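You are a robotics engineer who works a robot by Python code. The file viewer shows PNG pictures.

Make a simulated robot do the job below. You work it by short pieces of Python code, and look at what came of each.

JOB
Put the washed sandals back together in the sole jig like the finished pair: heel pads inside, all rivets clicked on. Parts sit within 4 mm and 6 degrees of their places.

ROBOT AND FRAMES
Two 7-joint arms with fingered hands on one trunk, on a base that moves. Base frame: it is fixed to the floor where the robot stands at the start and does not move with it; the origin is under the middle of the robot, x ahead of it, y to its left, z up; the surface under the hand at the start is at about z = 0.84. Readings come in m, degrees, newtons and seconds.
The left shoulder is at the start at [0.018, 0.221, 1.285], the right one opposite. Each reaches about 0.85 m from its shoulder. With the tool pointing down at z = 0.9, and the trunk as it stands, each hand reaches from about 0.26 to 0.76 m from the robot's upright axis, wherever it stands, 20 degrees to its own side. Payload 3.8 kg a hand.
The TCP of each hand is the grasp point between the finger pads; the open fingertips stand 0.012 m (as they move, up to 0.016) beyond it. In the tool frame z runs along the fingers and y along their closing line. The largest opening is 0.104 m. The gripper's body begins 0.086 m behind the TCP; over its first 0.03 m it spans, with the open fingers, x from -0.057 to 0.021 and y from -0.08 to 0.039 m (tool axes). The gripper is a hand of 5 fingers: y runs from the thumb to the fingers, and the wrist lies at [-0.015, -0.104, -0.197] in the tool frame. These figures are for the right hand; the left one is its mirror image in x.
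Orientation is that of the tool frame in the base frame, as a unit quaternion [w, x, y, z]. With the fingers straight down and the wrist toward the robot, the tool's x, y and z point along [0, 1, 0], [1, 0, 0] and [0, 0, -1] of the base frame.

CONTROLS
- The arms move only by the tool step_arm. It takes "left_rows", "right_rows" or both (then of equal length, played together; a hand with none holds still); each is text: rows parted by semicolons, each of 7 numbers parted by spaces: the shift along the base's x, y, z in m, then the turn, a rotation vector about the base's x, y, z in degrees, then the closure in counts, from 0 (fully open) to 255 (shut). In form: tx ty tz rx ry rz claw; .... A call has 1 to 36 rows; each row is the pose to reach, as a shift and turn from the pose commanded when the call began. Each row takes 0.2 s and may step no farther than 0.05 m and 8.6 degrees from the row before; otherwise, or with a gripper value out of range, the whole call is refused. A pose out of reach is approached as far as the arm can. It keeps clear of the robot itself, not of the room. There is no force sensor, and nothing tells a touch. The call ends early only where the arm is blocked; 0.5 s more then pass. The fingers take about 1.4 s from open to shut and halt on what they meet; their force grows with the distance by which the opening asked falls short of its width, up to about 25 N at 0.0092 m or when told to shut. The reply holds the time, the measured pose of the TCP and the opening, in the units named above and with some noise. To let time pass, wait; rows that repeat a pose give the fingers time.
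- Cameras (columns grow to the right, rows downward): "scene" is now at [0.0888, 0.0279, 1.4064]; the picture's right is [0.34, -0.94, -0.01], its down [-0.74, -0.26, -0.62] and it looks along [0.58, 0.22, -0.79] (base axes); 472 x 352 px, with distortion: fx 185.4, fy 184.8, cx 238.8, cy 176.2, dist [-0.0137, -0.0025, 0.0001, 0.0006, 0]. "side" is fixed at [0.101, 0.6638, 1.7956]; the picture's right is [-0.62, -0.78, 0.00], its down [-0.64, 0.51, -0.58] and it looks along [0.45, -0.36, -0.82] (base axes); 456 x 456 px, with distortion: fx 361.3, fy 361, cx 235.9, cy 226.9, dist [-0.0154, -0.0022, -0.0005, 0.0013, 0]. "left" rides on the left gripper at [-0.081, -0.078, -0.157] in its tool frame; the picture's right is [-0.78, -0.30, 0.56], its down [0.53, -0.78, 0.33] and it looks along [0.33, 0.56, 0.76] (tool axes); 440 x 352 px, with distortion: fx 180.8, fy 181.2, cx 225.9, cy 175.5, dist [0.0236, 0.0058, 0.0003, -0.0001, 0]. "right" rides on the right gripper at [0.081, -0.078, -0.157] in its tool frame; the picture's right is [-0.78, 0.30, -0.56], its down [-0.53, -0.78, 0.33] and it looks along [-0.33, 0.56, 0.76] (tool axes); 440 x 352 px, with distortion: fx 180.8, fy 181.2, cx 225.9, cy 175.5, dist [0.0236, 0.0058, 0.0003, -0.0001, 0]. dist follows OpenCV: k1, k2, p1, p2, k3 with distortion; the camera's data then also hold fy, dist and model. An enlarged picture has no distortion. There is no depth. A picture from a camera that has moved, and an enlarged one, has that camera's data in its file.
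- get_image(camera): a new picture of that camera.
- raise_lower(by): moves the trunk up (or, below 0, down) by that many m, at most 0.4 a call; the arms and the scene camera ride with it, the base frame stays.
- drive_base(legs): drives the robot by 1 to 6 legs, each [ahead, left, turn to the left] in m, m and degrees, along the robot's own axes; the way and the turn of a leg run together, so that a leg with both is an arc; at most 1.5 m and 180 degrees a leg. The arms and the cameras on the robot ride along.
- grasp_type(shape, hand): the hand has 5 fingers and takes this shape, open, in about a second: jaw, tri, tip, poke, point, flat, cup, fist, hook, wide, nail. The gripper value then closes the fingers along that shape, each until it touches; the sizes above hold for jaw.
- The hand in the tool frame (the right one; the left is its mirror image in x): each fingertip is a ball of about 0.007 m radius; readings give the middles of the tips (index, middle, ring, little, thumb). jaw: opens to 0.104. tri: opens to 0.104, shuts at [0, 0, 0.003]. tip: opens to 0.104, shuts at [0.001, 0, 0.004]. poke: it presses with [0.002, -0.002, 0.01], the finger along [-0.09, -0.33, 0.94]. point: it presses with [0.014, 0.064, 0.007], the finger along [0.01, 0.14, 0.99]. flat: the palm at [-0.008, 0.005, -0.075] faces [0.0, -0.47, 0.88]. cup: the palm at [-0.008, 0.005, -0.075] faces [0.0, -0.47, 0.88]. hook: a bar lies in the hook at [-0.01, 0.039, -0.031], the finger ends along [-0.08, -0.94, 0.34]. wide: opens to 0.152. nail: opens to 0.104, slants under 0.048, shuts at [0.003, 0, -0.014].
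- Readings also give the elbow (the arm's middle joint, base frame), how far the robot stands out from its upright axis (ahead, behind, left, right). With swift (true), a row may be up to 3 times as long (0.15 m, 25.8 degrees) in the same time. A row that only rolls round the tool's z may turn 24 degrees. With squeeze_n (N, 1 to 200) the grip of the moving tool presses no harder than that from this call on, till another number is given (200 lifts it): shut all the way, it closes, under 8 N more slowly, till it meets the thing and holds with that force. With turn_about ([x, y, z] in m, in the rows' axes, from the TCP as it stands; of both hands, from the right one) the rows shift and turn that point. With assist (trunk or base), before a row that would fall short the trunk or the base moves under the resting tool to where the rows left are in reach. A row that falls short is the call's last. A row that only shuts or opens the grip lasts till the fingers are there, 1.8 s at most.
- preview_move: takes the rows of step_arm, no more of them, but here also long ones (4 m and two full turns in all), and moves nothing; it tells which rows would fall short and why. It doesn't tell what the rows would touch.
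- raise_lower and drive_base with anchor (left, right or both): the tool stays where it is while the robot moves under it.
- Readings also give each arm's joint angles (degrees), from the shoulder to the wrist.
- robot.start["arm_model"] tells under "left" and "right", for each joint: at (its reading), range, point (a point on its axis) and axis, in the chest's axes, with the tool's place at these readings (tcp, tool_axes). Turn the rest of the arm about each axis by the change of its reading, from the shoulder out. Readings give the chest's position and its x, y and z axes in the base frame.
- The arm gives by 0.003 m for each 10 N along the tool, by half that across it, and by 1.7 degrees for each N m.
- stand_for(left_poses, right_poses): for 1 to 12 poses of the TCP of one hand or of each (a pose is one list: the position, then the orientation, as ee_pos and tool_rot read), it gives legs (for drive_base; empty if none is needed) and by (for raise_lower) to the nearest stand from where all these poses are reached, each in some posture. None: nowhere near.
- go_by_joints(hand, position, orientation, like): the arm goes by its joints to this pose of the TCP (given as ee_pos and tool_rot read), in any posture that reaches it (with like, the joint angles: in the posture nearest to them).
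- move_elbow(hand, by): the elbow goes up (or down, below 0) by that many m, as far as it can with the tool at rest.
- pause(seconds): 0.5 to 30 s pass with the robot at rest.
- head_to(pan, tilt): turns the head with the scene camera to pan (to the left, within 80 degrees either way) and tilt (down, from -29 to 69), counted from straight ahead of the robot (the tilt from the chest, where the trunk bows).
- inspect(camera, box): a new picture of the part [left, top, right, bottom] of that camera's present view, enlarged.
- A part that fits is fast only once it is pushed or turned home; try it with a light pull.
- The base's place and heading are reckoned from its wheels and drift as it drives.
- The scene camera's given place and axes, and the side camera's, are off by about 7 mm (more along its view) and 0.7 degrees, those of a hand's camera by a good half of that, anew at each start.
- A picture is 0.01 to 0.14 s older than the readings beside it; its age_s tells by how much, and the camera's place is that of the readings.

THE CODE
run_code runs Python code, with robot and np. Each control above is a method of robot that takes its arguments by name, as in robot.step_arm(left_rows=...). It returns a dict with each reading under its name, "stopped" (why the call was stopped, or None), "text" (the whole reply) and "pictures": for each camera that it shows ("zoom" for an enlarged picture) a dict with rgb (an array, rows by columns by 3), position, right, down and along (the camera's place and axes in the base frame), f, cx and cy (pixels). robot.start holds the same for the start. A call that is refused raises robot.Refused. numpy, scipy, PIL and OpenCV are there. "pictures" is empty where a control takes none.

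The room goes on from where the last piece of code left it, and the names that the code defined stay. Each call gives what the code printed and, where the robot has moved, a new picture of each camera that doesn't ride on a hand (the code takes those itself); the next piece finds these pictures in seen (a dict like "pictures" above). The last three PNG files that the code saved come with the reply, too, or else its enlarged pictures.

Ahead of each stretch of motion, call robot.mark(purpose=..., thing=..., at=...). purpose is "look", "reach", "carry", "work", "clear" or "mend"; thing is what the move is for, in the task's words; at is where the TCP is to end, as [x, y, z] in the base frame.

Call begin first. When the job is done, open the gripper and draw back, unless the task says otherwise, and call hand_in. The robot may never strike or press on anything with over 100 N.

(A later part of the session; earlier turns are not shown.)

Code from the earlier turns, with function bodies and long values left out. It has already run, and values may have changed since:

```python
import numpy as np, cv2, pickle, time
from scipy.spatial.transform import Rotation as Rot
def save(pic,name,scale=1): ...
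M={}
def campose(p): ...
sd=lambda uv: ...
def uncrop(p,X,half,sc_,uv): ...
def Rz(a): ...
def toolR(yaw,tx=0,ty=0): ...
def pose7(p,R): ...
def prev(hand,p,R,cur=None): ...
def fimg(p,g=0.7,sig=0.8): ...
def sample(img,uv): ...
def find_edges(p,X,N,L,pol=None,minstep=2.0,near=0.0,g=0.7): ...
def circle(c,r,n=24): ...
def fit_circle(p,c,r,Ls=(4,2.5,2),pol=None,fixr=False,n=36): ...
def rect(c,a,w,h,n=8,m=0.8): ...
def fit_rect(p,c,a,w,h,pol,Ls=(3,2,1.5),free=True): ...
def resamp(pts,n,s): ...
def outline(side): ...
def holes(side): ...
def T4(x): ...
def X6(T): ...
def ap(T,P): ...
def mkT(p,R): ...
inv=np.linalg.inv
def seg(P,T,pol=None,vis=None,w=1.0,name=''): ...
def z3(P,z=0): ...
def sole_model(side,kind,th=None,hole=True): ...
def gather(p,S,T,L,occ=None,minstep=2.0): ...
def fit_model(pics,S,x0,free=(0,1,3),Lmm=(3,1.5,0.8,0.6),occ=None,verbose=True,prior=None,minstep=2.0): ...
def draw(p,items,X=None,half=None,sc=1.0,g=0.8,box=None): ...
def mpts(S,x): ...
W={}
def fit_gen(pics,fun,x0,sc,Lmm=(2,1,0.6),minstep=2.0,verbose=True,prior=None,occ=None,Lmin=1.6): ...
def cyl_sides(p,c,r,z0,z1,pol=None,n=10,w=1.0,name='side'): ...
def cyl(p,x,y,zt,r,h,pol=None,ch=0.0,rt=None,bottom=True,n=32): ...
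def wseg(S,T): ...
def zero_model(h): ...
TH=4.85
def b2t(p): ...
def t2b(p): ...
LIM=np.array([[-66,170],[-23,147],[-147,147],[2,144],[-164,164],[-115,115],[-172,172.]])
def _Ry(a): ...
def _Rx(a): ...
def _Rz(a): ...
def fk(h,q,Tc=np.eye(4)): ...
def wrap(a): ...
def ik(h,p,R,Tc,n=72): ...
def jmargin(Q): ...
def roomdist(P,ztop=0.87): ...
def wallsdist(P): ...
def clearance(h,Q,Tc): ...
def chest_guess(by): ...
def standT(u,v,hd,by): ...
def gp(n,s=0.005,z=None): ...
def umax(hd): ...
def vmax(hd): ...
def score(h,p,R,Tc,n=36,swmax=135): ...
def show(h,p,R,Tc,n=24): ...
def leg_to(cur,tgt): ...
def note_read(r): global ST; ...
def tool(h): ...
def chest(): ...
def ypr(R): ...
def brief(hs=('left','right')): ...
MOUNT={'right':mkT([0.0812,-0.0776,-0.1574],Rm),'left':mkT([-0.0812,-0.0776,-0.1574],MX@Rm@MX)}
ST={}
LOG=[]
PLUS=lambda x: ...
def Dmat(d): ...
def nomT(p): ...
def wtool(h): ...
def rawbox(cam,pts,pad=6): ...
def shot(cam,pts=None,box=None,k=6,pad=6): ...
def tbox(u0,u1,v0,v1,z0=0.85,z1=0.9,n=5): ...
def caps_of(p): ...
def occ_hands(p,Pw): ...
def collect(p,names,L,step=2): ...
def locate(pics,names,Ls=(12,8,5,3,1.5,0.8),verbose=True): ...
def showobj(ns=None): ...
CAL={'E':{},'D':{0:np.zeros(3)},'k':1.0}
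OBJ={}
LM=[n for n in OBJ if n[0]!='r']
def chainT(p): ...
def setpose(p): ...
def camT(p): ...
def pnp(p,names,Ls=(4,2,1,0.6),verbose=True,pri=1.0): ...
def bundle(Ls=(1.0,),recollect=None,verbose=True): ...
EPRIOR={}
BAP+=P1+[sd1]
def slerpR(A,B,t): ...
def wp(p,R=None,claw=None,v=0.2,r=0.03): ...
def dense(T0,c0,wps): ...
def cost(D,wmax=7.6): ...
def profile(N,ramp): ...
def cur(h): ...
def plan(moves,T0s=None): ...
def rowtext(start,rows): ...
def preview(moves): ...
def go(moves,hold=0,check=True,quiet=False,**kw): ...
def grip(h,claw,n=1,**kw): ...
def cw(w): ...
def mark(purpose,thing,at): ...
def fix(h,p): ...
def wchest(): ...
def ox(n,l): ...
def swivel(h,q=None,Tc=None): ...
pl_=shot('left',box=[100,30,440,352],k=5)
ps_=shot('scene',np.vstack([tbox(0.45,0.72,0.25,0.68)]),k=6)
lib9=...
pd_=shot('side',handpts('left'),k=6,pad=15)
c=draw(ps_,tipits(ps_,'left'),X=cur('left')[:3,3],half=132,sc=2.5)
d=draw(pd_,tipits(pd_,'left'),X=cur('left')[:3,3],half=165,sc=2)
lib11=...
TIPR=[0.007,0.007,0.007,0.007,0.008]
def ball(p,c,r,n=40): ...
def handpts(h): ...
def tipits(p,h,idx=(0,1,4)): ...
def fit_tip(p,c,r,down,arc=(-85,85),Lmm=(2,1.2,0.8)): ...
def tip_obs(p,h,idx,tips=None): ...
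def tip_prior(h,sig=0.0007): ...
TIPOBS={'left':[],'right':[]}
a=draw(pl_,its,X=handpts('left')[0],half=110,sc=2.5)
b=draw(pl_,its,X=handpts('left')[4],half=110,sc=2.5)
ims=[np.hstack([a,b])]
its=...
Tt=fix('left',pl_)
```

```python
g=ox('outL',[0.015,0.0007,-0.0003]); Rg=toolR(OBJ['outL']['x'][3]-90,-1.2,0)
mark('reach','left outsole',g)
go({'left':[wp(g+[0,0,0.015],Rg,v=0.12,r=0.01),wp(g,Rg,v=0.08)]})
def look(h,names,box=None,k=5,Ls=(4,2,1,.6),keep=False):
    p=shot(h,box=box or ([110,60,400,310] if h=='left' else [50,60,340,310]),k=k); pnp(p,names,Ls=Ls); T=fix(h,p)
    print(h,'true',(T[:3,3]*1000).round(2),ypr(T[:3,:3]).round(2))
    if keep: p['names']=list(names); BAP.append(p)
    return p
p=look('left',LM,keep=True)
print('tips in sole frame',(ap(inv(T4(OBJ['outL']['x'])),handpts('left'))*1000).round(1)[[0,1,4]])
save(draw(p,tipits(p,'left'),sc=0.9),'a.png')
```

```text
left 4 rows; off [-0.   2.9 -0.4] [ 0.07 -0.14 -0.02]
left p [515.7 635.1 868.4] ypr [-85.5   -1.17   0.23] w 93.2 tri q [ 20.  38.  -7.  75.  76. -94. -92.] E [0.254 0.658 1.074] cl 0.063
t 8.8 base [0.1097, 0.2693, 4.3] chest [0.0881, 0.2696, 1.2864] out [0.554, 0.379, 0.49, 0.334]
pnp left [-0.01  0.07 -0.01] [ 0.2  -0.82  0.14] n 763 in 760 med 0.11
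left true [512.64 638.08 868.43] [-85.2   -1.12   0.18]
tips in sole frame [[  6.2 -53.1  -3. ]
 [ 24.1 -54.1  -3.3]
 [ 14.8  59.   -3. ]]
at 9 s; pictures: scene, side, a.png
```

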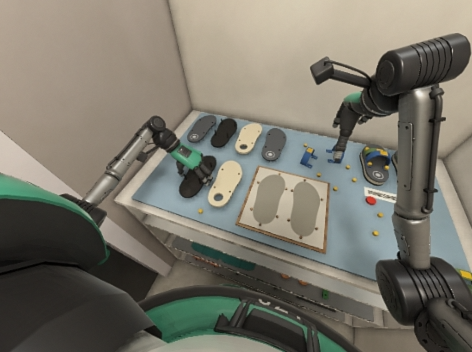

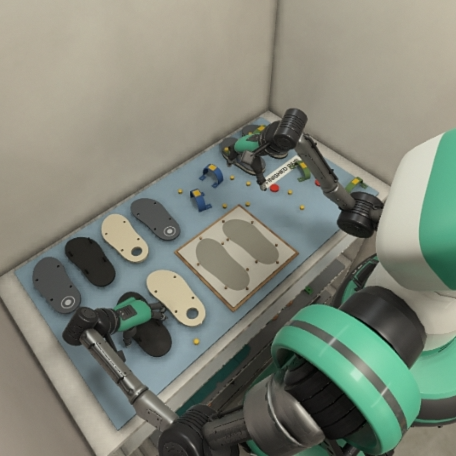

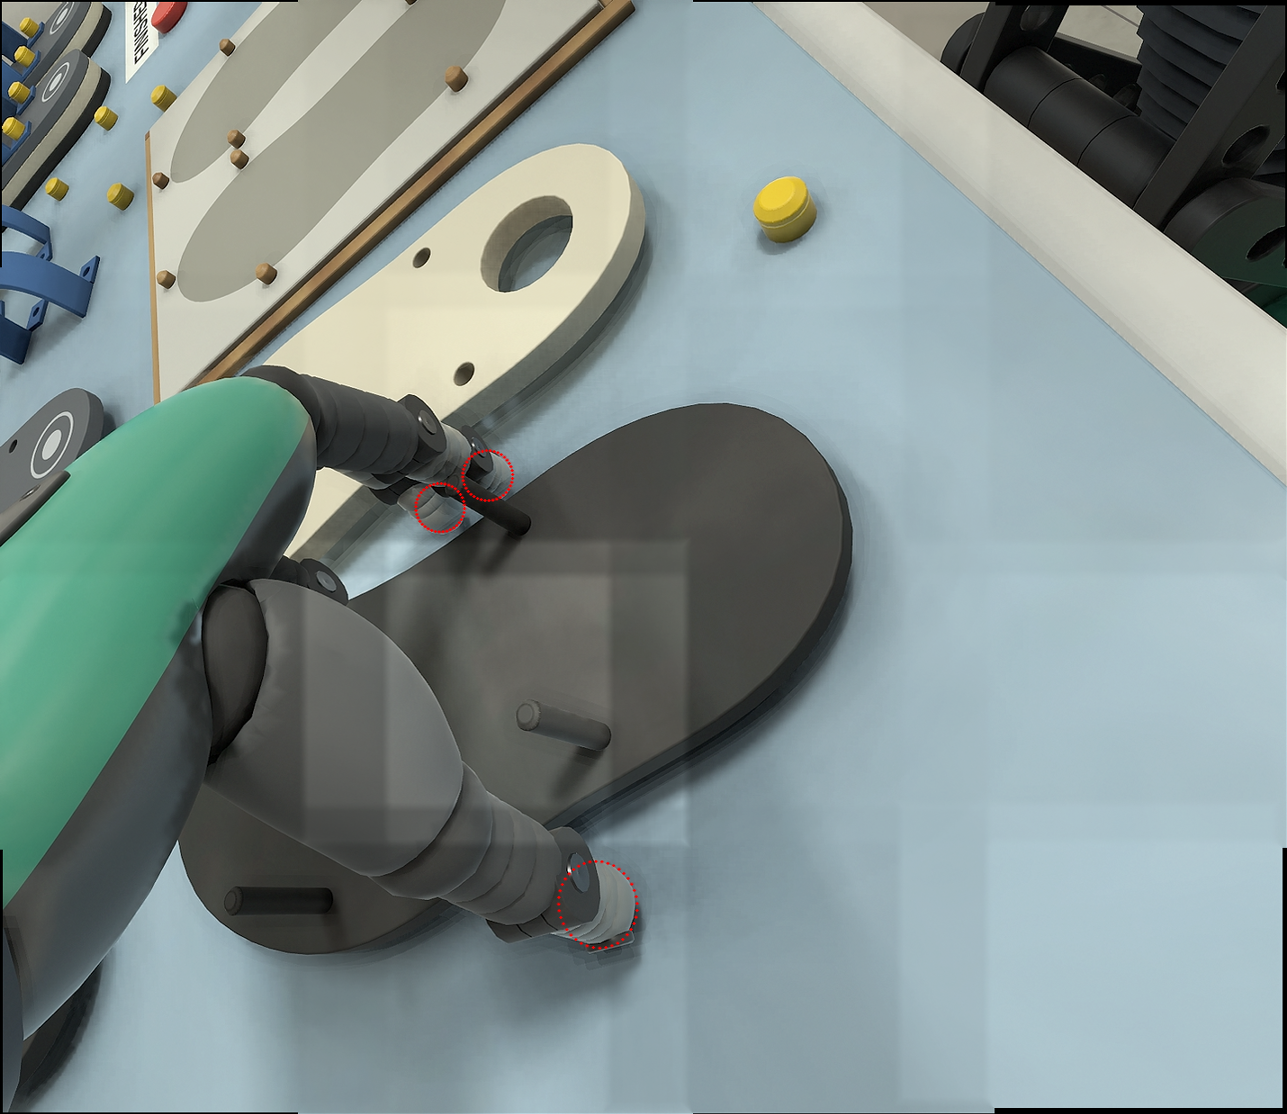

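```python
grip('left',255,squeeze_n=20); brief(('left',))
LM.remove('outL')
p=look('left',LM)
def out_model(side,posts=True):
    def f(p,x):
        S=[s for s in sole_model(side,'out')]
        if posts:
            T=T4(x); C=ap(inv(T),campose(p)[1]); pp={'Rc':np.eye(3),'Cc':C,'position':C}
            for h in holes(side): S+=cyl_sides(pp,h,0.0029,0.004,0.026,pol=[1,1,1],n=8,name='post')+[seg(*circle([h[0],h[1],0.0281],0.0029,16),pol=[1,1,1],vis='back',name='posttop')]
        return S
    return f
ps=shot('scene',ox('outL',z3(outline('L')[0])),k=6,pad=14); pnp(ps,LM)
x=fit_model([p,ps],out_model('L'),OBJ['outL']['x'],free=range(6),occ=occ_hands); print(OBJ['outL']['x'])
print('tips in sole frame',(ap(inv(T4(x)),handpts('left'))*1000).round(1)[[0,1,4]])
save(draw(p,tipits(p,'left')+[(mpts(out_model('L')(p,x),x),(0,255,0))],sc=0.9),'a.png'); save(draw(ps,[(mpts(out_model('L')(ps,x),x),(0,255,0))],sc=1.5),'b.png')
```

```text
left w 77.1 [[-8.9, 43.8, 5.0], [9.3, 44.9, 4.7], [25.1, -6.9, -57.6], [36.1, -7.7, -64.1], [0.4, -44.7, 3.4]]
left p [515.5 635.2 868.6] ypr [-85.48  -1.13   0.26] w 77.1 tri q [ 20.  38.  -7.  75.  76. -94. -92.] E [0.254 0.658 1.074] cl 0.063
t 10.1 base [0.1097, 0.2693, 4.3] chest [0.0879, 0.2698, 1.2864] out [0.554, 0.379, 0.49, 0.334]
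pnp left [-0.01  0.08  0.  ] [ 0.21 -0.87  0.15] n 687 in 685 med 0.11
left true [512.43 638.16 868.62] [-85.19  -1.08   0.21]
pnp scene [-0.   -0.    0.02] [ 0.08 -0.02  0.18] n 344 in 344 med 0.09
[497.66 636.46 868.62   4.11  -0.23  -0.01] left n=104 in=85 med=0.28 | scene n=141 in=137 med=0.18
[0.4974 0.6343 0.8688 4.824  0.     0.    ]
tips in sole frame [[  6.5 -43.3  -4.4]
 [ 24.7 -44.2  -4. ]
 [ 14.7  45.3  -4.1]]
at 10 s; pictures: scene, side, a.png, b.png
```

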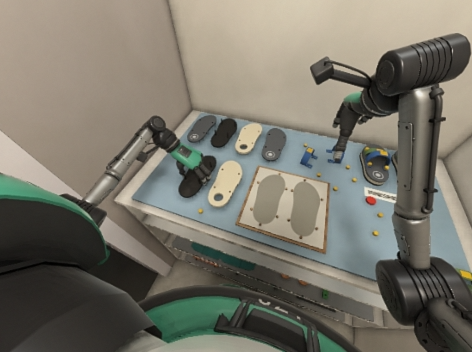

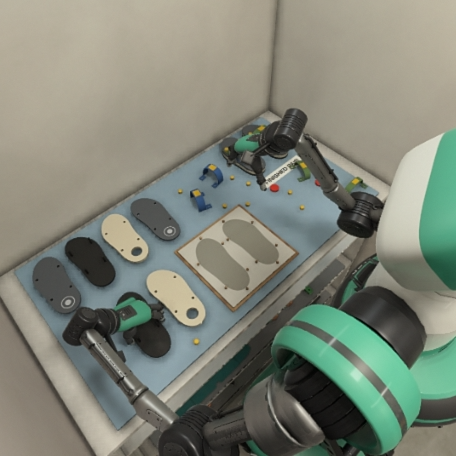

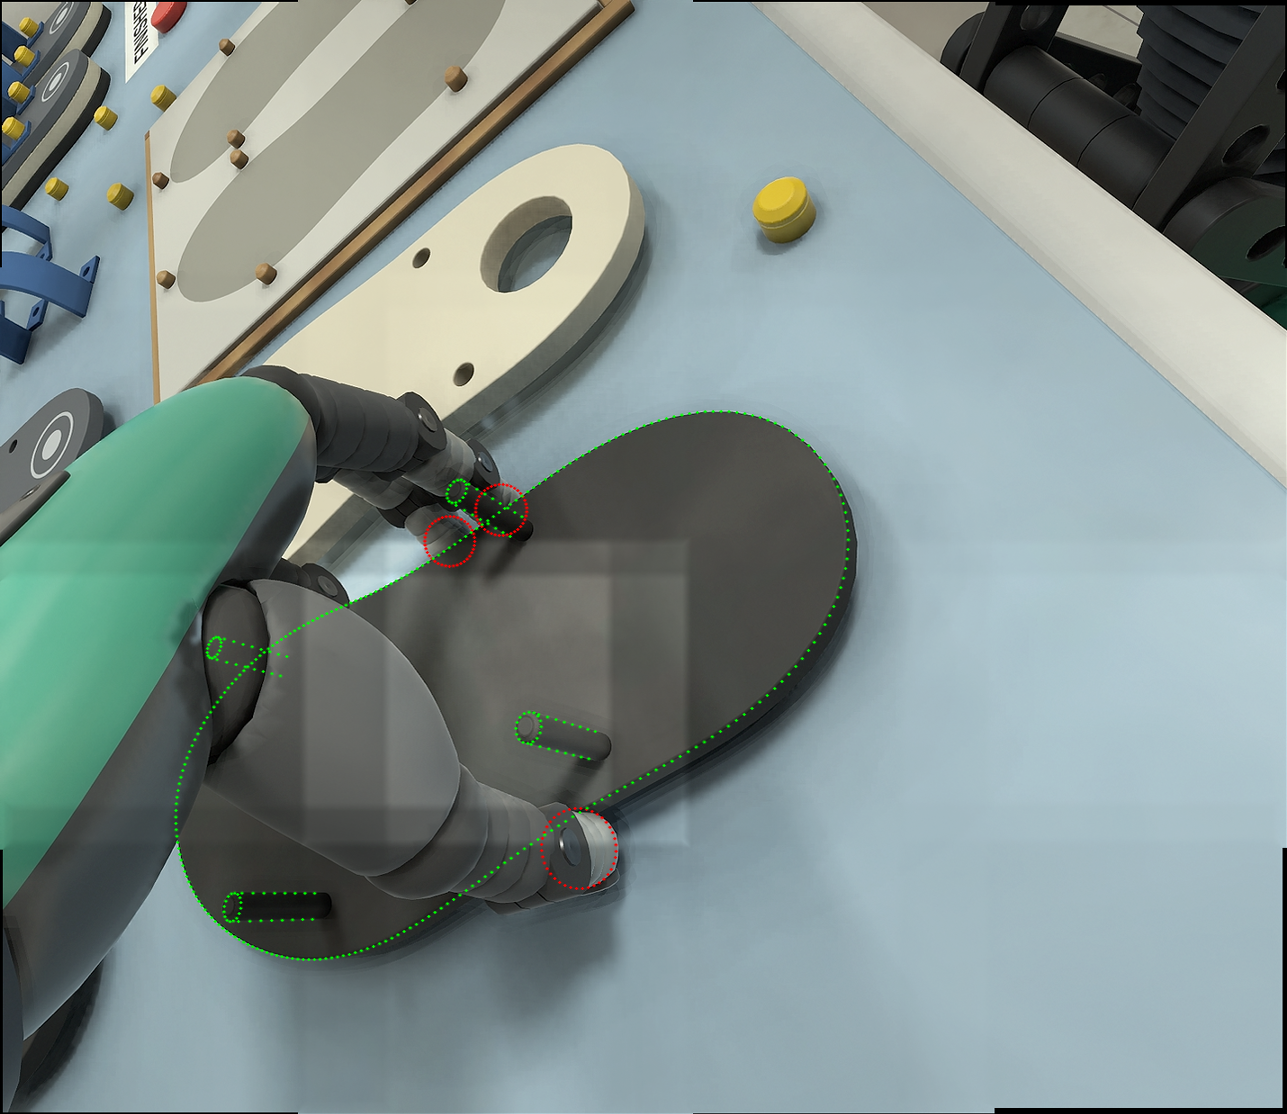

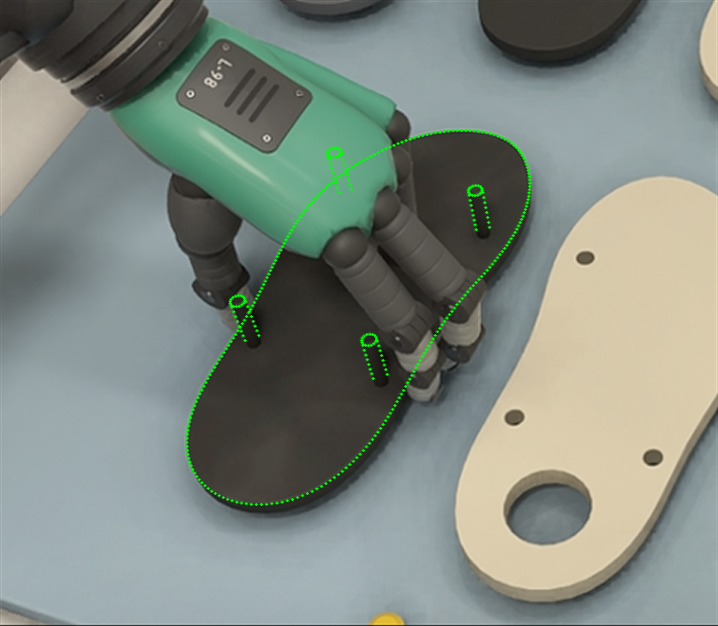

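```python
HELD=inv(cur('left'))@T4(x)
def sole_goal(jx,dz): 
    T=T4(jx).copy(); T[2,3]+=dz; return T@inv(HELD)
Tg=sole_goal(OBJ['jigL']['x'],0.0078+0.011); c=cur('left')[:3,3]
mark('carry','left outsole',sole_goal(OBJ['jigL']['x'],0.0078+0.004)[:3,3])
go({'left':[wp([c[0],c[1],0.915],v=0.12,r=0.025),wp([*Tg[:2,3],0.915],Tg[:3,:3],v=0.2,r=0.025),wp(Tg[:3,3],Tg[:3,:3],v=0.1)]})
lm=[n for n in LM if n!='jigL']
p=look('left',lm,box=[90,30,400,320],keep=True)
jp=ox('jigL',z3(outline('L')[0]))
ps=shot('scene',tbox(0.44,0.72,0.12,0.54),k=6); pnp(ps,lm); pr=shot('right',tbox(0.44,0.72,0.12,0.42),k=5); pnp(pr,lm)
x=fit_model([p,ps,pr],out_model('L'),X6(cur('left')@HELD),free=range(6),occ=occ_hands); print(OBJ['jigL']['x']*[1e3,1e3,1e3,1,1,1])
print('in hand change',X6(inv(cur('left')@HELD)@T4(x))*[1e3,1e3,1e3,1,1,1]); HELD=inv(cur('left'))@T4(x)
save(draw(p,[(mpts(out_model('L')(p,x),x),(0,255,0))],sc=0.8),'a.png'); save(draw(pr,[(mpts(out_model('L')(pr,x),x),(0,255,0))],sc=0.8),'b.png')
```

```text
left 13 rows; off [ 0.4 -3.1  1.1] [-0.14  0.16 -0.34]
left p [532.7 352.8 879.8] ypr [-85.1   -1.03   0.08] w 76.8 tri q [ 23.  17. -28.  91.  58. -84. -60.] E [0.282 0.554 1.033] cl 0.136
t 13.7 base [0.1097, 0.2693, 4.3] chest [0.0881, 0.2696, 1.2861] out [0.554, 0.379, 0.367, 0.334]
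pnp left [-0.1   0.   -0.06] [ 0.12 -0.1  -0.33] n 370 in 369 med 0.15
left true [531.33 356.87 879.39] [-84.69  -0.97   0.07]
pnp scene [0.02 0.   0.01] [ 0.14  0.12 -0.41] n 516 in 515 med 0.11
pnp right [-0.05  0.02  0.03] [-0.38 -0.42  0.21] n 382 in 378 med 0.13
[516.47 355.4  879.91   4.7   -0.59   2.81] left n=101 in=46 med=0.87 | scene n=80 in=77 med=0.23 | right n=140 in=136 med=0.20
[515.93   357.0455 859.6891   4.8227   0.       0.    ]
in hand change [-0.0791  0.3552  0.4791  0.0987 -0.4743  2.6868]
at 14 s; pictures: scene, side, a.png, b.png
```

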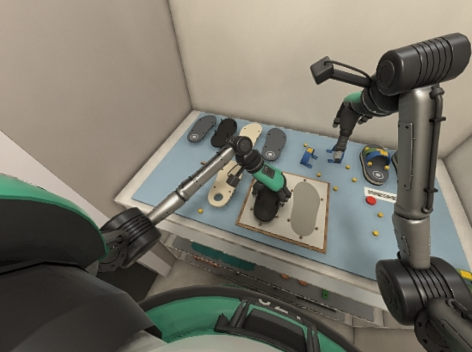

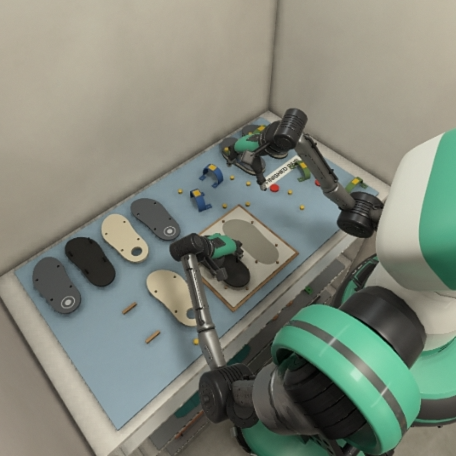

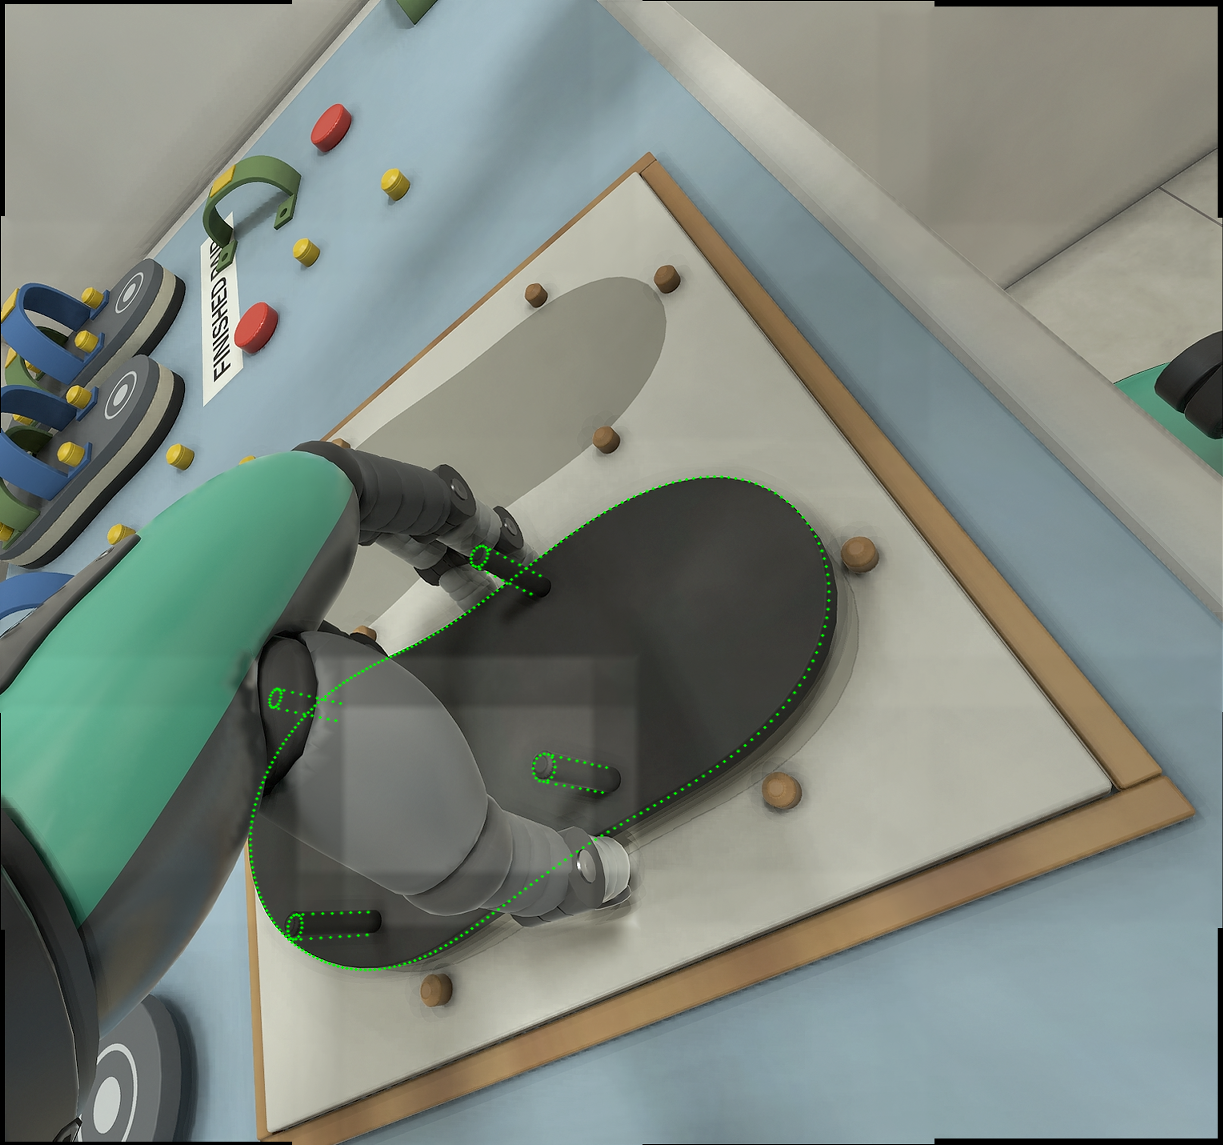

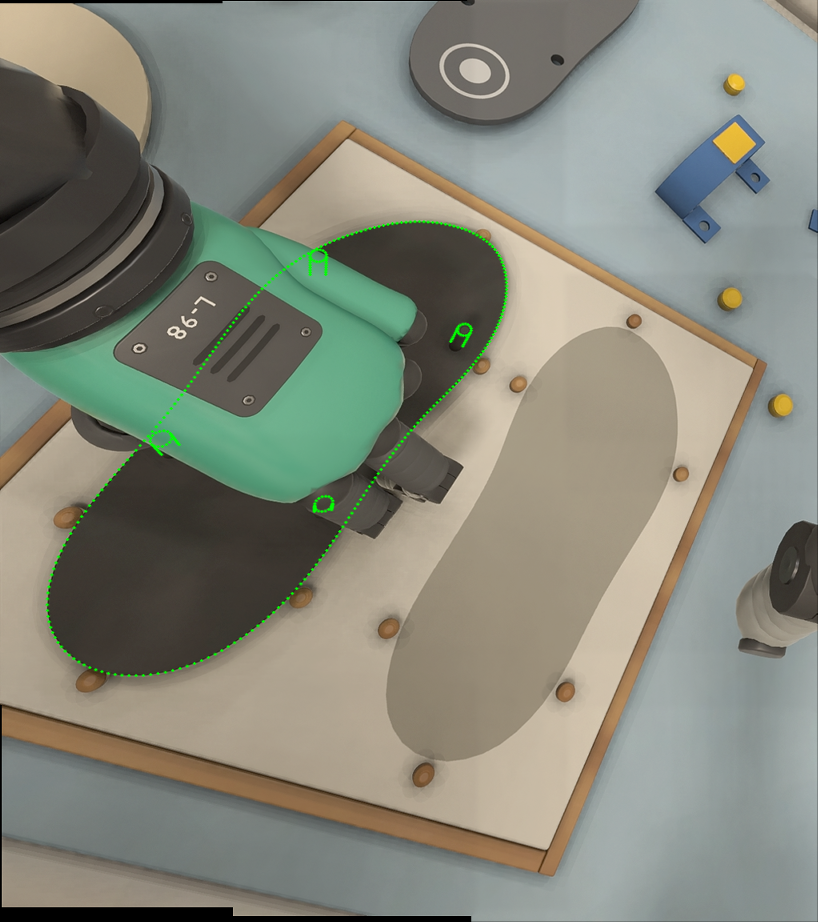

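```python
T0=cur('left').copy()
note_read(robot.pause(seconds=0.5)); print((cur('left')[:3,3]-T0[:3,3])*1000)
p=look('left',lm,box=[90,30,400,320])
ps=shot('scene',tbox(0.44,0.72,0.12,0.54),k=6); pnp(ps,lm); pr=shot('right',tbox(0.44,0.72,0.12,0.42),k=5); pnp(pr,lm)
x=fit_model([p,ps,pr],out_model('L'),X6(cur('left')@HELD),free=range(6),occ=occ_hands); print(OBJ['jigL']['x']*[1e3,1e3,1e3,1,1,1])
print('in hand change',X6(inv(cur('left')@HELD)@T4(x))*[1e3,1e3,1e3,1,1,1]); HELD=inv(cur('left'))@T4(x)
print(ST['left_fingertips'])
for q in (p,ps,pr): fit_model([q],out_model('L'),x,free=(0,1,3),occ=occ_hands,Lmm=(1,.6))
```

```text
[-0.0648  0.0263 -0.1489]
pnp left [-0.09 -0.   -0.06] [ 0.06 -0.03 -0.29] n 370 in 368 med 0.14
left true [531.22 356.95 879.3 ] [-84.7   -0.96   0.05]
pnp scene [0.02 0.01 0.01] [ 0.14  0.08 -0.41] n 516 in 515 med 0.11
pnp right [-0.05  0.02  0.03] [-0.38 -0.4   0.24] n 382 in 379 med 0.13
[516.44 355.52 879.85   4.61  -0.57   2.87] left n=102 in=45 med=0.88 | scene n=80 in=76 med=0.20 | right n=140 in=135 med=0.20
[515.93   357.0455 859.6891   4.8227   0.       0.    ]
in hand change [ 0.0883  0.0391  0.0403 -0.0878  0.0201  0.0417]
[[-0.0089, 0.0438, 0.005], [0.0093, 0.0449, 0.0047], [0.0252, -0.0038, -0.0669], [0.0371, -0.0039, -0.071], [-0.0005, -0.0456, 0.0036]]
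[516.46 355.38 879.85   4.25  -0.57   2.87] left n=103 in=74 med=0.28
[516.38 355.58 879.85   4.6   -0.57   2.87] scene n=80 in=77 med=0.12
[516.43 355.52 879.85   4.63  -0.57   2.87] right n=140 in=133 med=0.19
at 14 s; pictures: scene, side, 489_zoom.png, 490_zoom.png, 491_zoom.png
```

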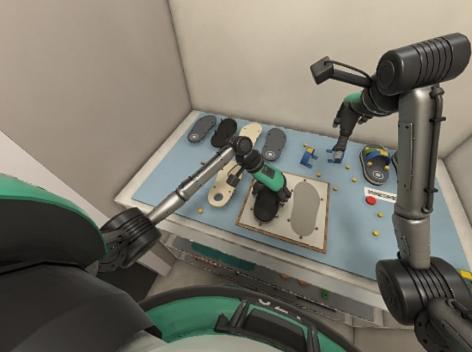

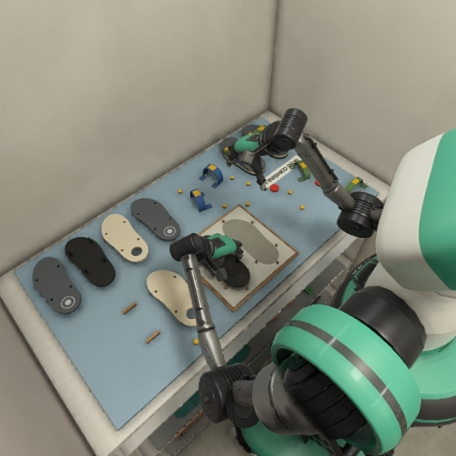

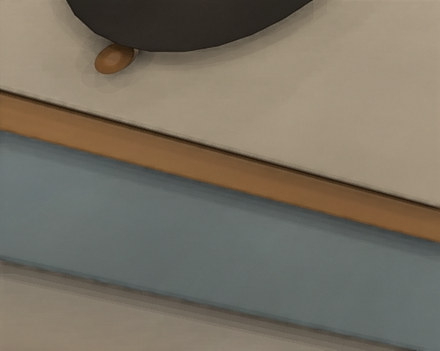

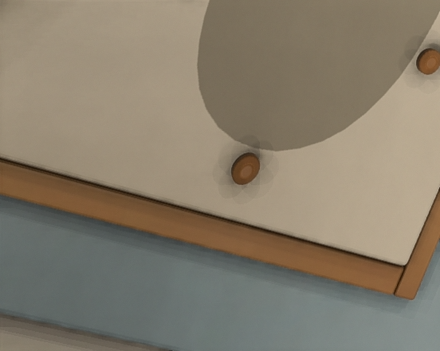

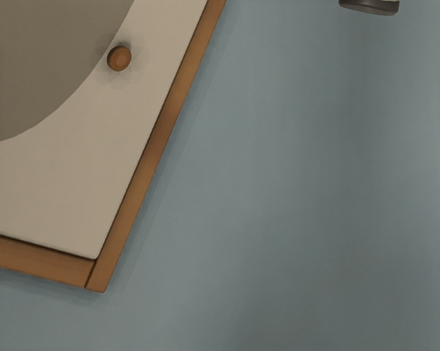

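```python
def mm(x): return (np.array(x)*[1e3,1e3,1e3,1,1,1]).round(2)
Tg=sole_goal(OBJ['jigL']['x'],0.0078+0.007)
go({'left':[wp(Tg[:3,3],Tg[:3,:3],v=0.05)]})
def measure_out(h,side,lm,extra=('scene','right'),reg=(0.44,0.72,0.12,0.54),box=None):
    global HELD
    p=look(h,lm,box=box); pics=[p]
    for c in extra:
        q=shot(c,tbox(*reg),k=6 if c!='right' else 5); pnp(q,lm); pics.append(q)
    x=fit_model(pics,out_model(side),X6(cur(h)@HELD),free=range(6),occ=occ_hands)
    print('in hand change',mm(X6(inv(cur(h)@HELD)@T4(x)))); HELD=inv(cur(h))@T4(x)
    print('rel to jig',mm(X6(inv(T4(OBJ['jig'+side]['x']))@T4(x))))
    return x,pics
x,pics=measure_out('left','L',lm,box=[90,30,400,320])
print('tips above jig',((handpts('left')[:,2]-OBJ['jigL']['x'][2]-TIPR)*1000).round(1))
save(draw(pics[0],[],sc=0.6),'a.png')
```

```text
left 2 rows; off [-0.2  1.  -1.2] [0.06 0.   0.32]
left p [532.  355.4 873.8] ypr [-84.61  -0.42   2.94] w 76.7 tri q [ 21.  18. -28.  94.  56. -81. -61.] E [0.27  0.558 1.029] cl 0.134
t 15.0 base [0.1097, 0.2693, 4.3] chest [0.088, 0.2696, 1.2861] out [0.554, 0.379, 0.372, 0.334]
pnp left [-0.02  0.04 -0.04] [-0.43 -0.67  0.6 ] n 386 in 385 med 0.14
left true [529.84 358.63 874.32] [-84.27  -0.39   2.89]
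pnp scene [0.02 0.   0.01] [ 0.13  0.09 -0.42] n 508 in 508 med 0.12
pnp right [-0.05  0.03  0.04] [-0.4  -0.33  0.28] n 914 in 911 med 0.14
[515.12 357.2  874.22   4.99  -0.03   0.09] left n=99 in=50 med=0.69 | scene n=90 in=87 med=0.19 | right n=159 in=149 med=0.24
in hand change [ 0.06  0.11  0.08 -0.08 -0.06  0.06]
rel to jig [-0.8   0.22 14.54  0.16 -0.03  0.09]
tips above jig [ 2.5  3.7 75.7 80.4  2.7]
at 15 s; pictures: scene, side, a.png
```

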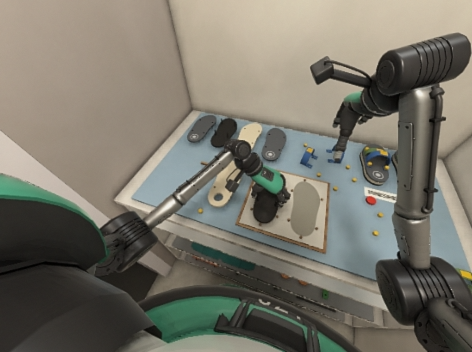

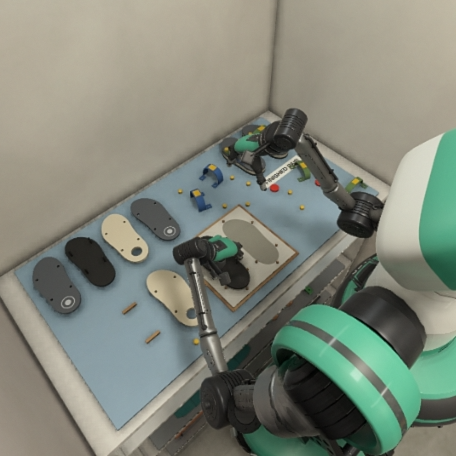

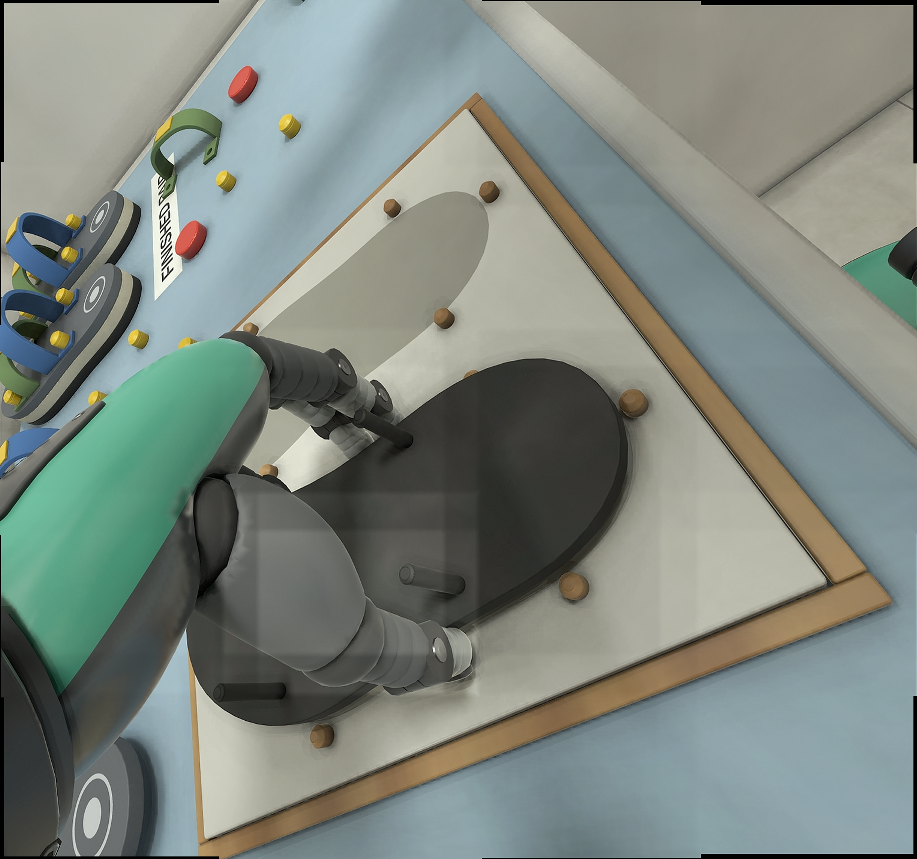

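```python
Tg=sole_goal(OBJ['jigL']['x'],0.0078+0.004); Tg[:3,:3]=cur('left')[:3,:3]
Tg[:3,3]=cur('left')[:3,3]+np.r_[Rz(TH)[:2,:2]@[0.0007,-0.0002],-0.0027]
go({'left':[wp(Tg[:3,3],Tg[:3,:3],v=0.05)]})
mark('clear','left outsole',Tg[:3,3]+[0,0,0.05])
grip('left',cw(0.095))
p=look('left',lm,box=[90,30,400,320])
ps=shot('scene',tbox(0.44,0.72,0.12,0.54),k=6); pnp(ps,lm); pr=shot('right',tbox(0.44,0.72,0.12,0.42),k=5); pnp(pr,lm)
x=fit_model([p,ps,pr],out_model('L'),OBJ['jigL']['x']+[0,0,0.0078,0,0,0],free=range(6),occ=occ_hands)
print('rel to jig',mm(X6(inv(T4(OBJ['jigL']['x']))@T4(x))))
save(draw(p,[(mpts(out_model('L')(p,x),x),(0,255,0))],sc=0.8),'a.png'); save(draw(pr,[],sc=0.7),'b.png')
```

```text
left 2 rows; off [-0.7  1.2  1.6] [-0.06  0.05  0.05]
left p [532.  356.4 872.7] ypr [-84.55  -0.47   2.89] w 76.7 tri q [ 21.  18. -28.  93.  56. -81. -61.] E [0.27  0.558 1.029] cl 0.132
t 15.8 base [0.1097, 0.2693, 4.3] chest [0.0881, 0.2696, 1.2861] out [0.554, 0.379, 0.371, 0.334]
left w 94.6 [[-8.2, 53.0, 3.8], [8.6, 53.8, 4.2], [24.9, -5.8, -57.0], [36.0, -7.7, -62.5], [0.0, -55.5, 3.3]]
pnp left [0.03 0.02 0.04] [ 0.13 -1.19 -0.69] n 385 in 384 med 0.14
left true [530.48 358.88 872.4 ] [-84.28  -0.47   2.92]
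pnp scene [0.02 0.   0.01] [ 0.15  0.09 -0.43] n 509 in 508 med 0.12
pnp right [-0.05  0.02  0.03] [-0.39 -0.44  0.26] n 405 in 400 med 0.13
[515.74 357.5  866.35   4.69  -0.66   0.1 ] left n=112 in=79 med=0.40 | scene n=126 in=117 med=0.22 | right n=146 in=128 med=0.31
rel to jig [-0.15  0.47  6.66 -0.13 -0.66  0.1 ]
at 17 s; pictures: scene, side, a.png, b.png
```

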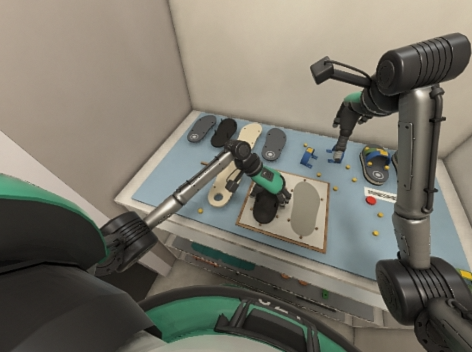

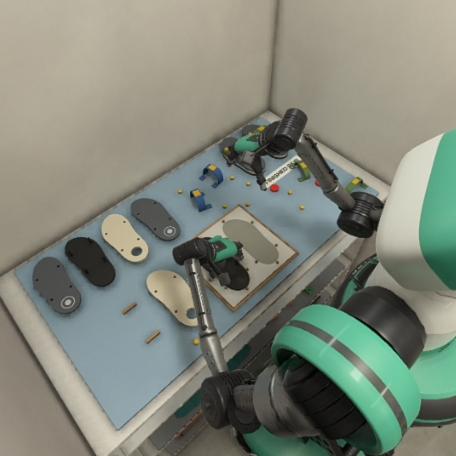

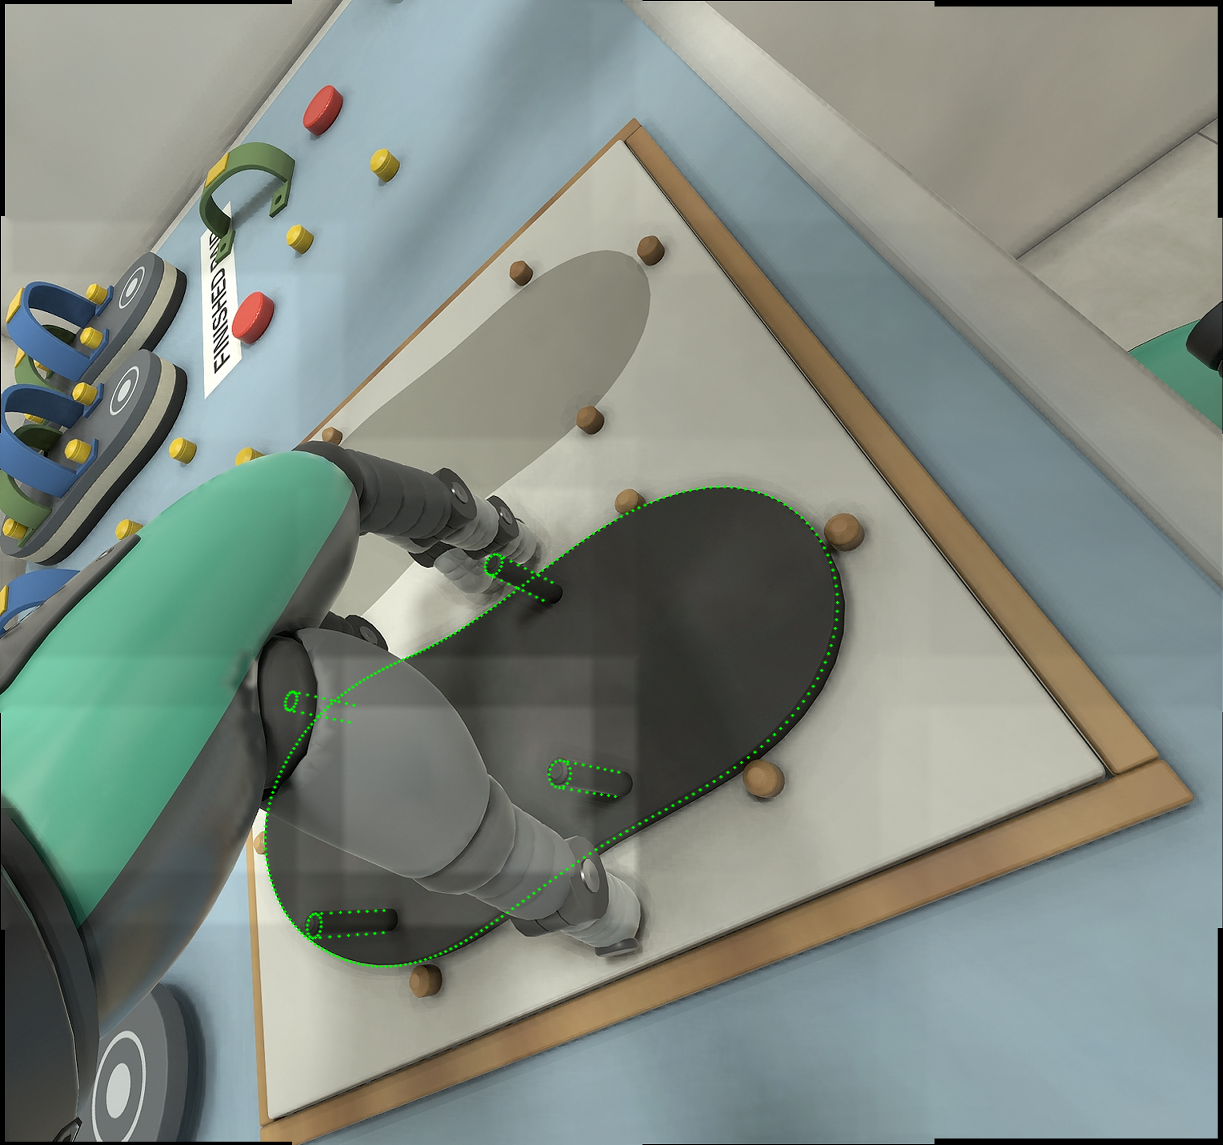

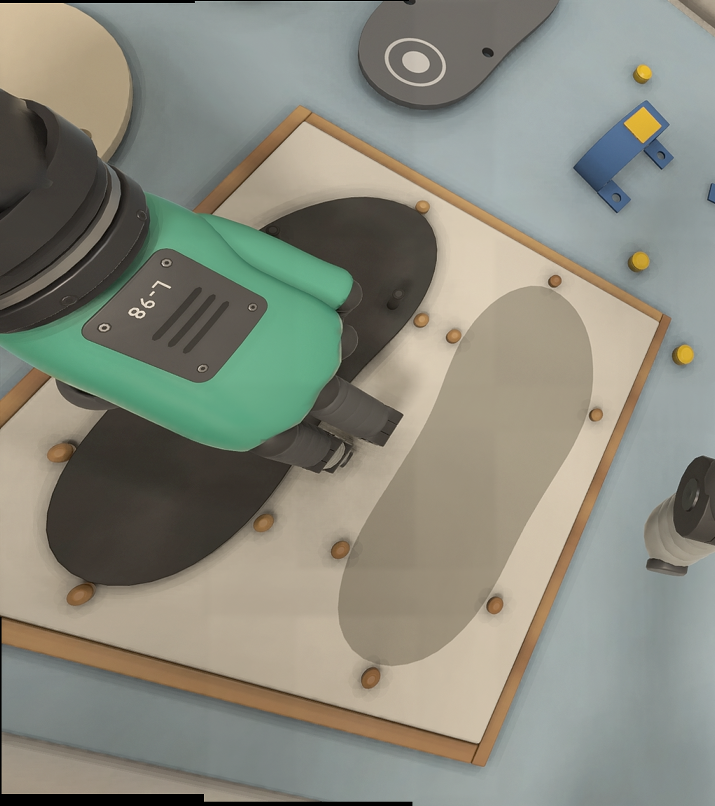

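```python
OBJ['outL']['x']=np.r_[x[:4],0,0]
lib12=r'''
def swivel(h,q=None):
    q=np.array(ST[h+'_joint angles']) if q is None else q
    f=fk('left',q); w=f['W']-f['S']; w/=np.linalg.norm(w); e=f['E']-f['S']; e-=w*(e@w); b=np.array([0,0,-1.]); b-=w*(b@w); b/=np.linalg.norm(b)
    return np.degrees(np.arctan2(e@np.cross(w,b),e@b))
def jacob(h,q,Tc):
    Q=np.vstack([q,q+np.eye(7)*0.01]); f=fk(h,Q,Tc)
    J=np.vstack([(f['p'][1:]-f['p'][0]).T,Rot.from_matrix(f['R'][1:]@f['R'][0].T).as_rotvec().T])/np.radians(0.01)
    return f['p'][0],f['R'][0],J
def follow(h,q,poses,Tcs,w=np.ones(7),qr=None,g=0.0):
    q=np.array(q,float); out=[]
    for i,(p,R) in enumerate(poses):
        Tc=Tcs if np.ndim(Tcs)==2 else Tcs[i]
        for it in range(5):
            p0,R0,J=jacob(h,q,Tc); e=np.r_[p-p0,Rot.from_matrix(R@R0.T).as_rotvec()]
            Wi=np.diag(1/np.array(w,float)); Jp=Wi@J.T@np.linalg.inv(J@Wi@J.T+1e-6*np.eye(6)); dq=np.degrees(Jp@e)
            if qr is not None and it==0: dq+=(np.eye(7)-Jp@J)@(g*(qr-q))
            q=np.clip(q+dq,LIM[:,0],LIM[:,1])
        out.append(q.copy())
    return np.array(out)
'''
open('/workdir/lib12.py','w').write(lib12); exec(lib12)
Ls=[e for e in LOG[1:]]
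q=np.array(Ls[0]['left_joint angles']); prev_=None
for a,b in zip(Ls,Ls[1:]):
    fa,fb=fk('left',a['left_joint angles']),fk('left',b['left_joint angles'])
    if np.linalg.norm(fa['p']-fb['p'])<0.003: continue
    ps=[(fa['p']+(fb['p']-fa['p'])*t,slerpR(fa['R'],fb['R'],t)) for t in np.linspace(0,1,30)[1:]]
    qq=follow('left',a['left_joint angles'],ps,np.eye(4))[-1]
    print(b['t'],np.round(b['left_joint angles']),round(swivel('left',np.array(b['left_joint angles'])),1),'min-norm',qq.round(),round(swivel('left',qq),1))
```

```text
5.8 [ 14.  41.   7.  99.  73. -92. -52.] 37.8 min-norm [ 14.  40.   8.  99.  73. -93. -52.] 37.0
7.8 [ 22.  39.  -7.  79.  76. -97. -86.] 41.4 min-norm [ 22.  39.  -6.  79.  76. -98. -86.] 40.8
8.8 [ 20.  38.  -7.  75.  76. -94. -92.] 42.0 min-norm [ 20.  38.  -7.  75.  76. -94. -92.] 41.9
13.7 [ 23.  17. -28.  91.  58. -84. -60.] 27.6 min-norm [ 23.  16. -27.  91.  57. -84. -61.] 26.3
15.0 [ 21.  18. -28.  94.  56. -81. -61.] 28.1 min-norm [ 21.  18. -28.  94.  56. -81. -61.] 28.1
at 17 s; pictures: none, as the robot has not moved
```

```python
def gpo(n,s,z): p=ox(n,[s,0,0]); p[2]=z; return p
out=[]
for hd in(20,25,30,35,40):
  for v in(0.44,0.47,0.49):
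    for by in(-0.15,-0.2,-0.25,-0.3):
        Tc=standT(umax(hd)-0.005,v,hd,by); row=[]
        for n in('insL','outR','midL','insR','midR','jigL','jigR'):
            s_=0.01 if n=='insL' else 0.018
            row.append(min(score('right',gpo(n,s_,z),toolR(90+TH,0,-6 if n=='insL' else -2),Tc)[0] for z in(0.87,0.92)))
        d=score('right',gpo('insL',0.01,0.87),toolR(90+TH,0,-6),Tc)[2]
        if min(row)>0.3: print(hd,round(umax(hd)-0.005,3),v,by,np.round(row,1),round(d,3))
```

```text
30 0.086 0.47 -0.25 [0.4 1.9 3.2 2.8 1.2 1.1 1.3] 0.612
30 0.086 0.49 -0.2 [0.4 1.7 3.3 3.1 1.3 1.8 1.2] 0.617
30 0.086 0.49 -0.25 [1.1 2.3 3.2 2.8 1.1 1.  1.1] 0.604
35 0.079 0.47 -0.2 [0.7 2.1 3.3 3.3 1.2 1.6 1.3] 0.613
35 0.079 0.47 -0.25 [1.4 2.7 3.2 2.8 1.  1.  1.1] 0.6
35 0.079 0.49 -0.2 [1.4 2.4 3.3 3.2 1.2 1.8 1.1] 0.605
35 0.079 0.49 -0.25 [1.9 3.1 3.1 2.8 1.  1.2 1. ] 0.592
40 0.073 0.44 -0.2 [0.6 2.2 3.3 3.5 1.2 1.4 1.4] 0.614
40 0.073 0.44 -0.25 [1.3 2.8 3.  2.8 1.  0.9 1. ] 0.601
40 0.073 0.47 -0.15 [0.4 1.6 3.2 2.9 1.3 1.8 1.3] 0.618
40 0.073 0.47 -0.2 [1.7 2.8 3.3 3.3 1.1 1.7 1.1] 0.601
40 0.073 0.47 -0.25 [1.9 3.1 2.7 2.3 0.9 1.2 0.9] 0.588
40 0.073 0.49 -0.15 [1.1 2.  3.2 2.6 1.3 2.  1.1] 0.61
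40 0.073 0.49 -0.2 [1.9 3.1 3.3 3.2 1.1 1.9 1. ] 0.593
40 0.073 0.49 -0.25 [1.9 3.1 2.7 2.2 0.7 1.4 0.8] 0.58
at 17 s; pictures: none, as the robot has not moved
```

```python
def linposes(T0,keys,step=0.015):
    out=[];idx=[]; p,R=T0
    for p1,R1 in keys:
        n=max(2,int(max(np.linalg.norm(p1-p)/step,np.degrees(Rot.from_matrix(R1@R.T).magnitude())/4)))
        out+=[(p+(p1-p)*t,slerpR(R,R1,t)) for t in np.linspace(0,1,n+1)[1:]]; idx.append(len(out)-1); p,R=p1,R1
    return out,idx
SA=(0.079,0.48,35); BY=-0.2
TcA0=standT(*SA,0); TcA=standT(*SA,BY); TcI=wchest()
parkL=(t2b([0.57,0.735,0.985]),toolR(TH-5,-25,0)); readyR=(t2b([0.62,0.50,1.0]),toolR(TH+85))
toI=lambda pr:(ap(TcI@inv(TcA0),pr[0]),(TcI@inv(TcA0))[:3,:3]@pr[1])
res_={}
for h,pr in(('left',parkL),('right',readyR)):
    c=cur(h); pI=toI(pr); print(h,b2t(pI[0]),ypr(pI[1]))
    keys=([(c[:3,3]+[0,0,0.08],c[:3,:3])] if h=='left' else [])+[pI]
    ps,idx=linposes((c[:3,3],c[:3,:3]),keys); Q=follow(h,ST[h+'_joint angles'],ps,TcI); q=Q[-1]
    print(' at I',q.round(),'sw %.0f'%swivel(h,q),'cl %.3f'%clearance(h,Q,TcI).min(),'jm',jmargin(Q).min().round())
    print(' at A',clearance(h,q,TcA0).round(3),b2t(fk(h,q,TcA0)['E']))
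    Tcs=[standT(*SA,b) for b in np.linspace(0,BY,15)]; Q=follow(h,q,[pr]*15,Tcs); q=Q[-1]
    print(' lowered',q.round(),'sw %.0f'%swivel(h,q),'cl %.3f'%clearance(h,q,TcA),b2t(fk(h,q,TcA)['E']),b2t(fk(h,q,TcA)['W'])); res_[h]=q
def solekeys(n):
    s_=0.012 if n=='insL' else 0.02; R=toolR(90+TH,0,-5 if n=='insL' else -2); j='jig'+n[-1]
    return [(gpo(n,s_,0.93),R),(gpo(n,s_,0.87),R),(gpo(n,s_,0.93),R),(gpo(j,s_,0.93),R),(gpo(j,s_,0.875),R),(gpo(j,s_,0.93),R)],[n]*3+[j]*3
def padkeys(n,side,y0,y1):
    a=np.r_[W[n][:2]+[-0.002,-0.004],0.86]; b=gpo('jig'+side,-0.034,0.88); up=lambda p:np.r_[p[:2],0.93]
    return [(up(a),toolR(y0)),(a,toolR(y0)),(up(a),toolR(y0)),(up(b),toolR(y1)),(b,toolR(y1)),(up(b),toolR(y1))],[n]*3+['heel'+side]*3
keys=[];labs=[]
for k,l in(solekeys('outR'),solekeys('midR'),solekeys('midL'),padkeys('pad1','L',20,70),padkeys('pad2','R',0,60),solekeys('insR'),solekeys('insL')): keys+=k;labs+=l
ps,idx=linposes(readyR,keys)
Qs,d=ik('right',*readyR,TcA,24)
for q0 in Qs[(Qs[:,8]==0)&(Qs[:,7]>=45)&(Qs[:,7]<=105)]:
    Q=follow('right',q0[:7],ps,TcA); cl=clearance('right',Q,TcA); jm=jmargin(Q)
    print('sw0',q0[7].round(),'min cl %.3f jm %.0f'%(cl.min(),jm.min()),' '.join('%s:%.0f/%.0f/%.0f'%(l,swivel('right',Q[i]),cl[i]*1000,jm[i]) for l,i in list(zip(labs,idx))[1::3]))
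```

```text
left [0.6804 0.1888 0.9851] [-35.2578 -24.9952  -0.0053]
 at I [ 21.  -5. -24.  94.  20. -53. -17.] sw 4 cl 0.140 jm 18.0
 at A -0.013 [0.085  0.7107 1.0196]
 lowered [ 45. -13. -22. 115.  13. -88.  -6.] sw 7 cl -0.015 [0.2012 0.7408 0.8538] [0.3939 0.7655 1.1197]
right [ 0.5861 -0.0322  1.0001] [54.741   0.0052  0.0048]
 at I [ 16.  28.  10. 105.  57. -96. -42.] sw 24 cl 0.133 jm 2.0
 at A 0.12 [0.3757 0.2443 1.0448]
 lowered [  48.   42.   10.  116.   79. -115.  -16.] sw 21 cl -0.027 [0.5037 0.2636 0.921 ] [0.6258 0.3946 1.1974]
sw0 60.0 min cl -0.013 jm 0 outR:40/53/32 jigR:36/45/4 midR:71/69/13 jigR:37/47/4 midL:109/105/10 jigL:42/30/17 pad1:30/28/30 heelL:33/85/0 pad2:24/55/31 heelR:25/93/6 insR:109/116/11 jigR:36/45/4 insL:109/98/0 jigL:49/65/14
sw0 75.0 min cl 0.004 jm 0 outR:95/95/33 jigR:58/114/10 midR:80/114/13 jigR:58/113/10 midL:93/101/32 jigL:63/98/17 pad1:57/101/17 heelL:59/148/0 pad2:35/80/12 heelR:28/58/0 insR:109/116/4 jigR:36/45/4 insL:117/57/16 jigL:38/35/6
at 17 s; pictures: none, as the robot has not moved
```

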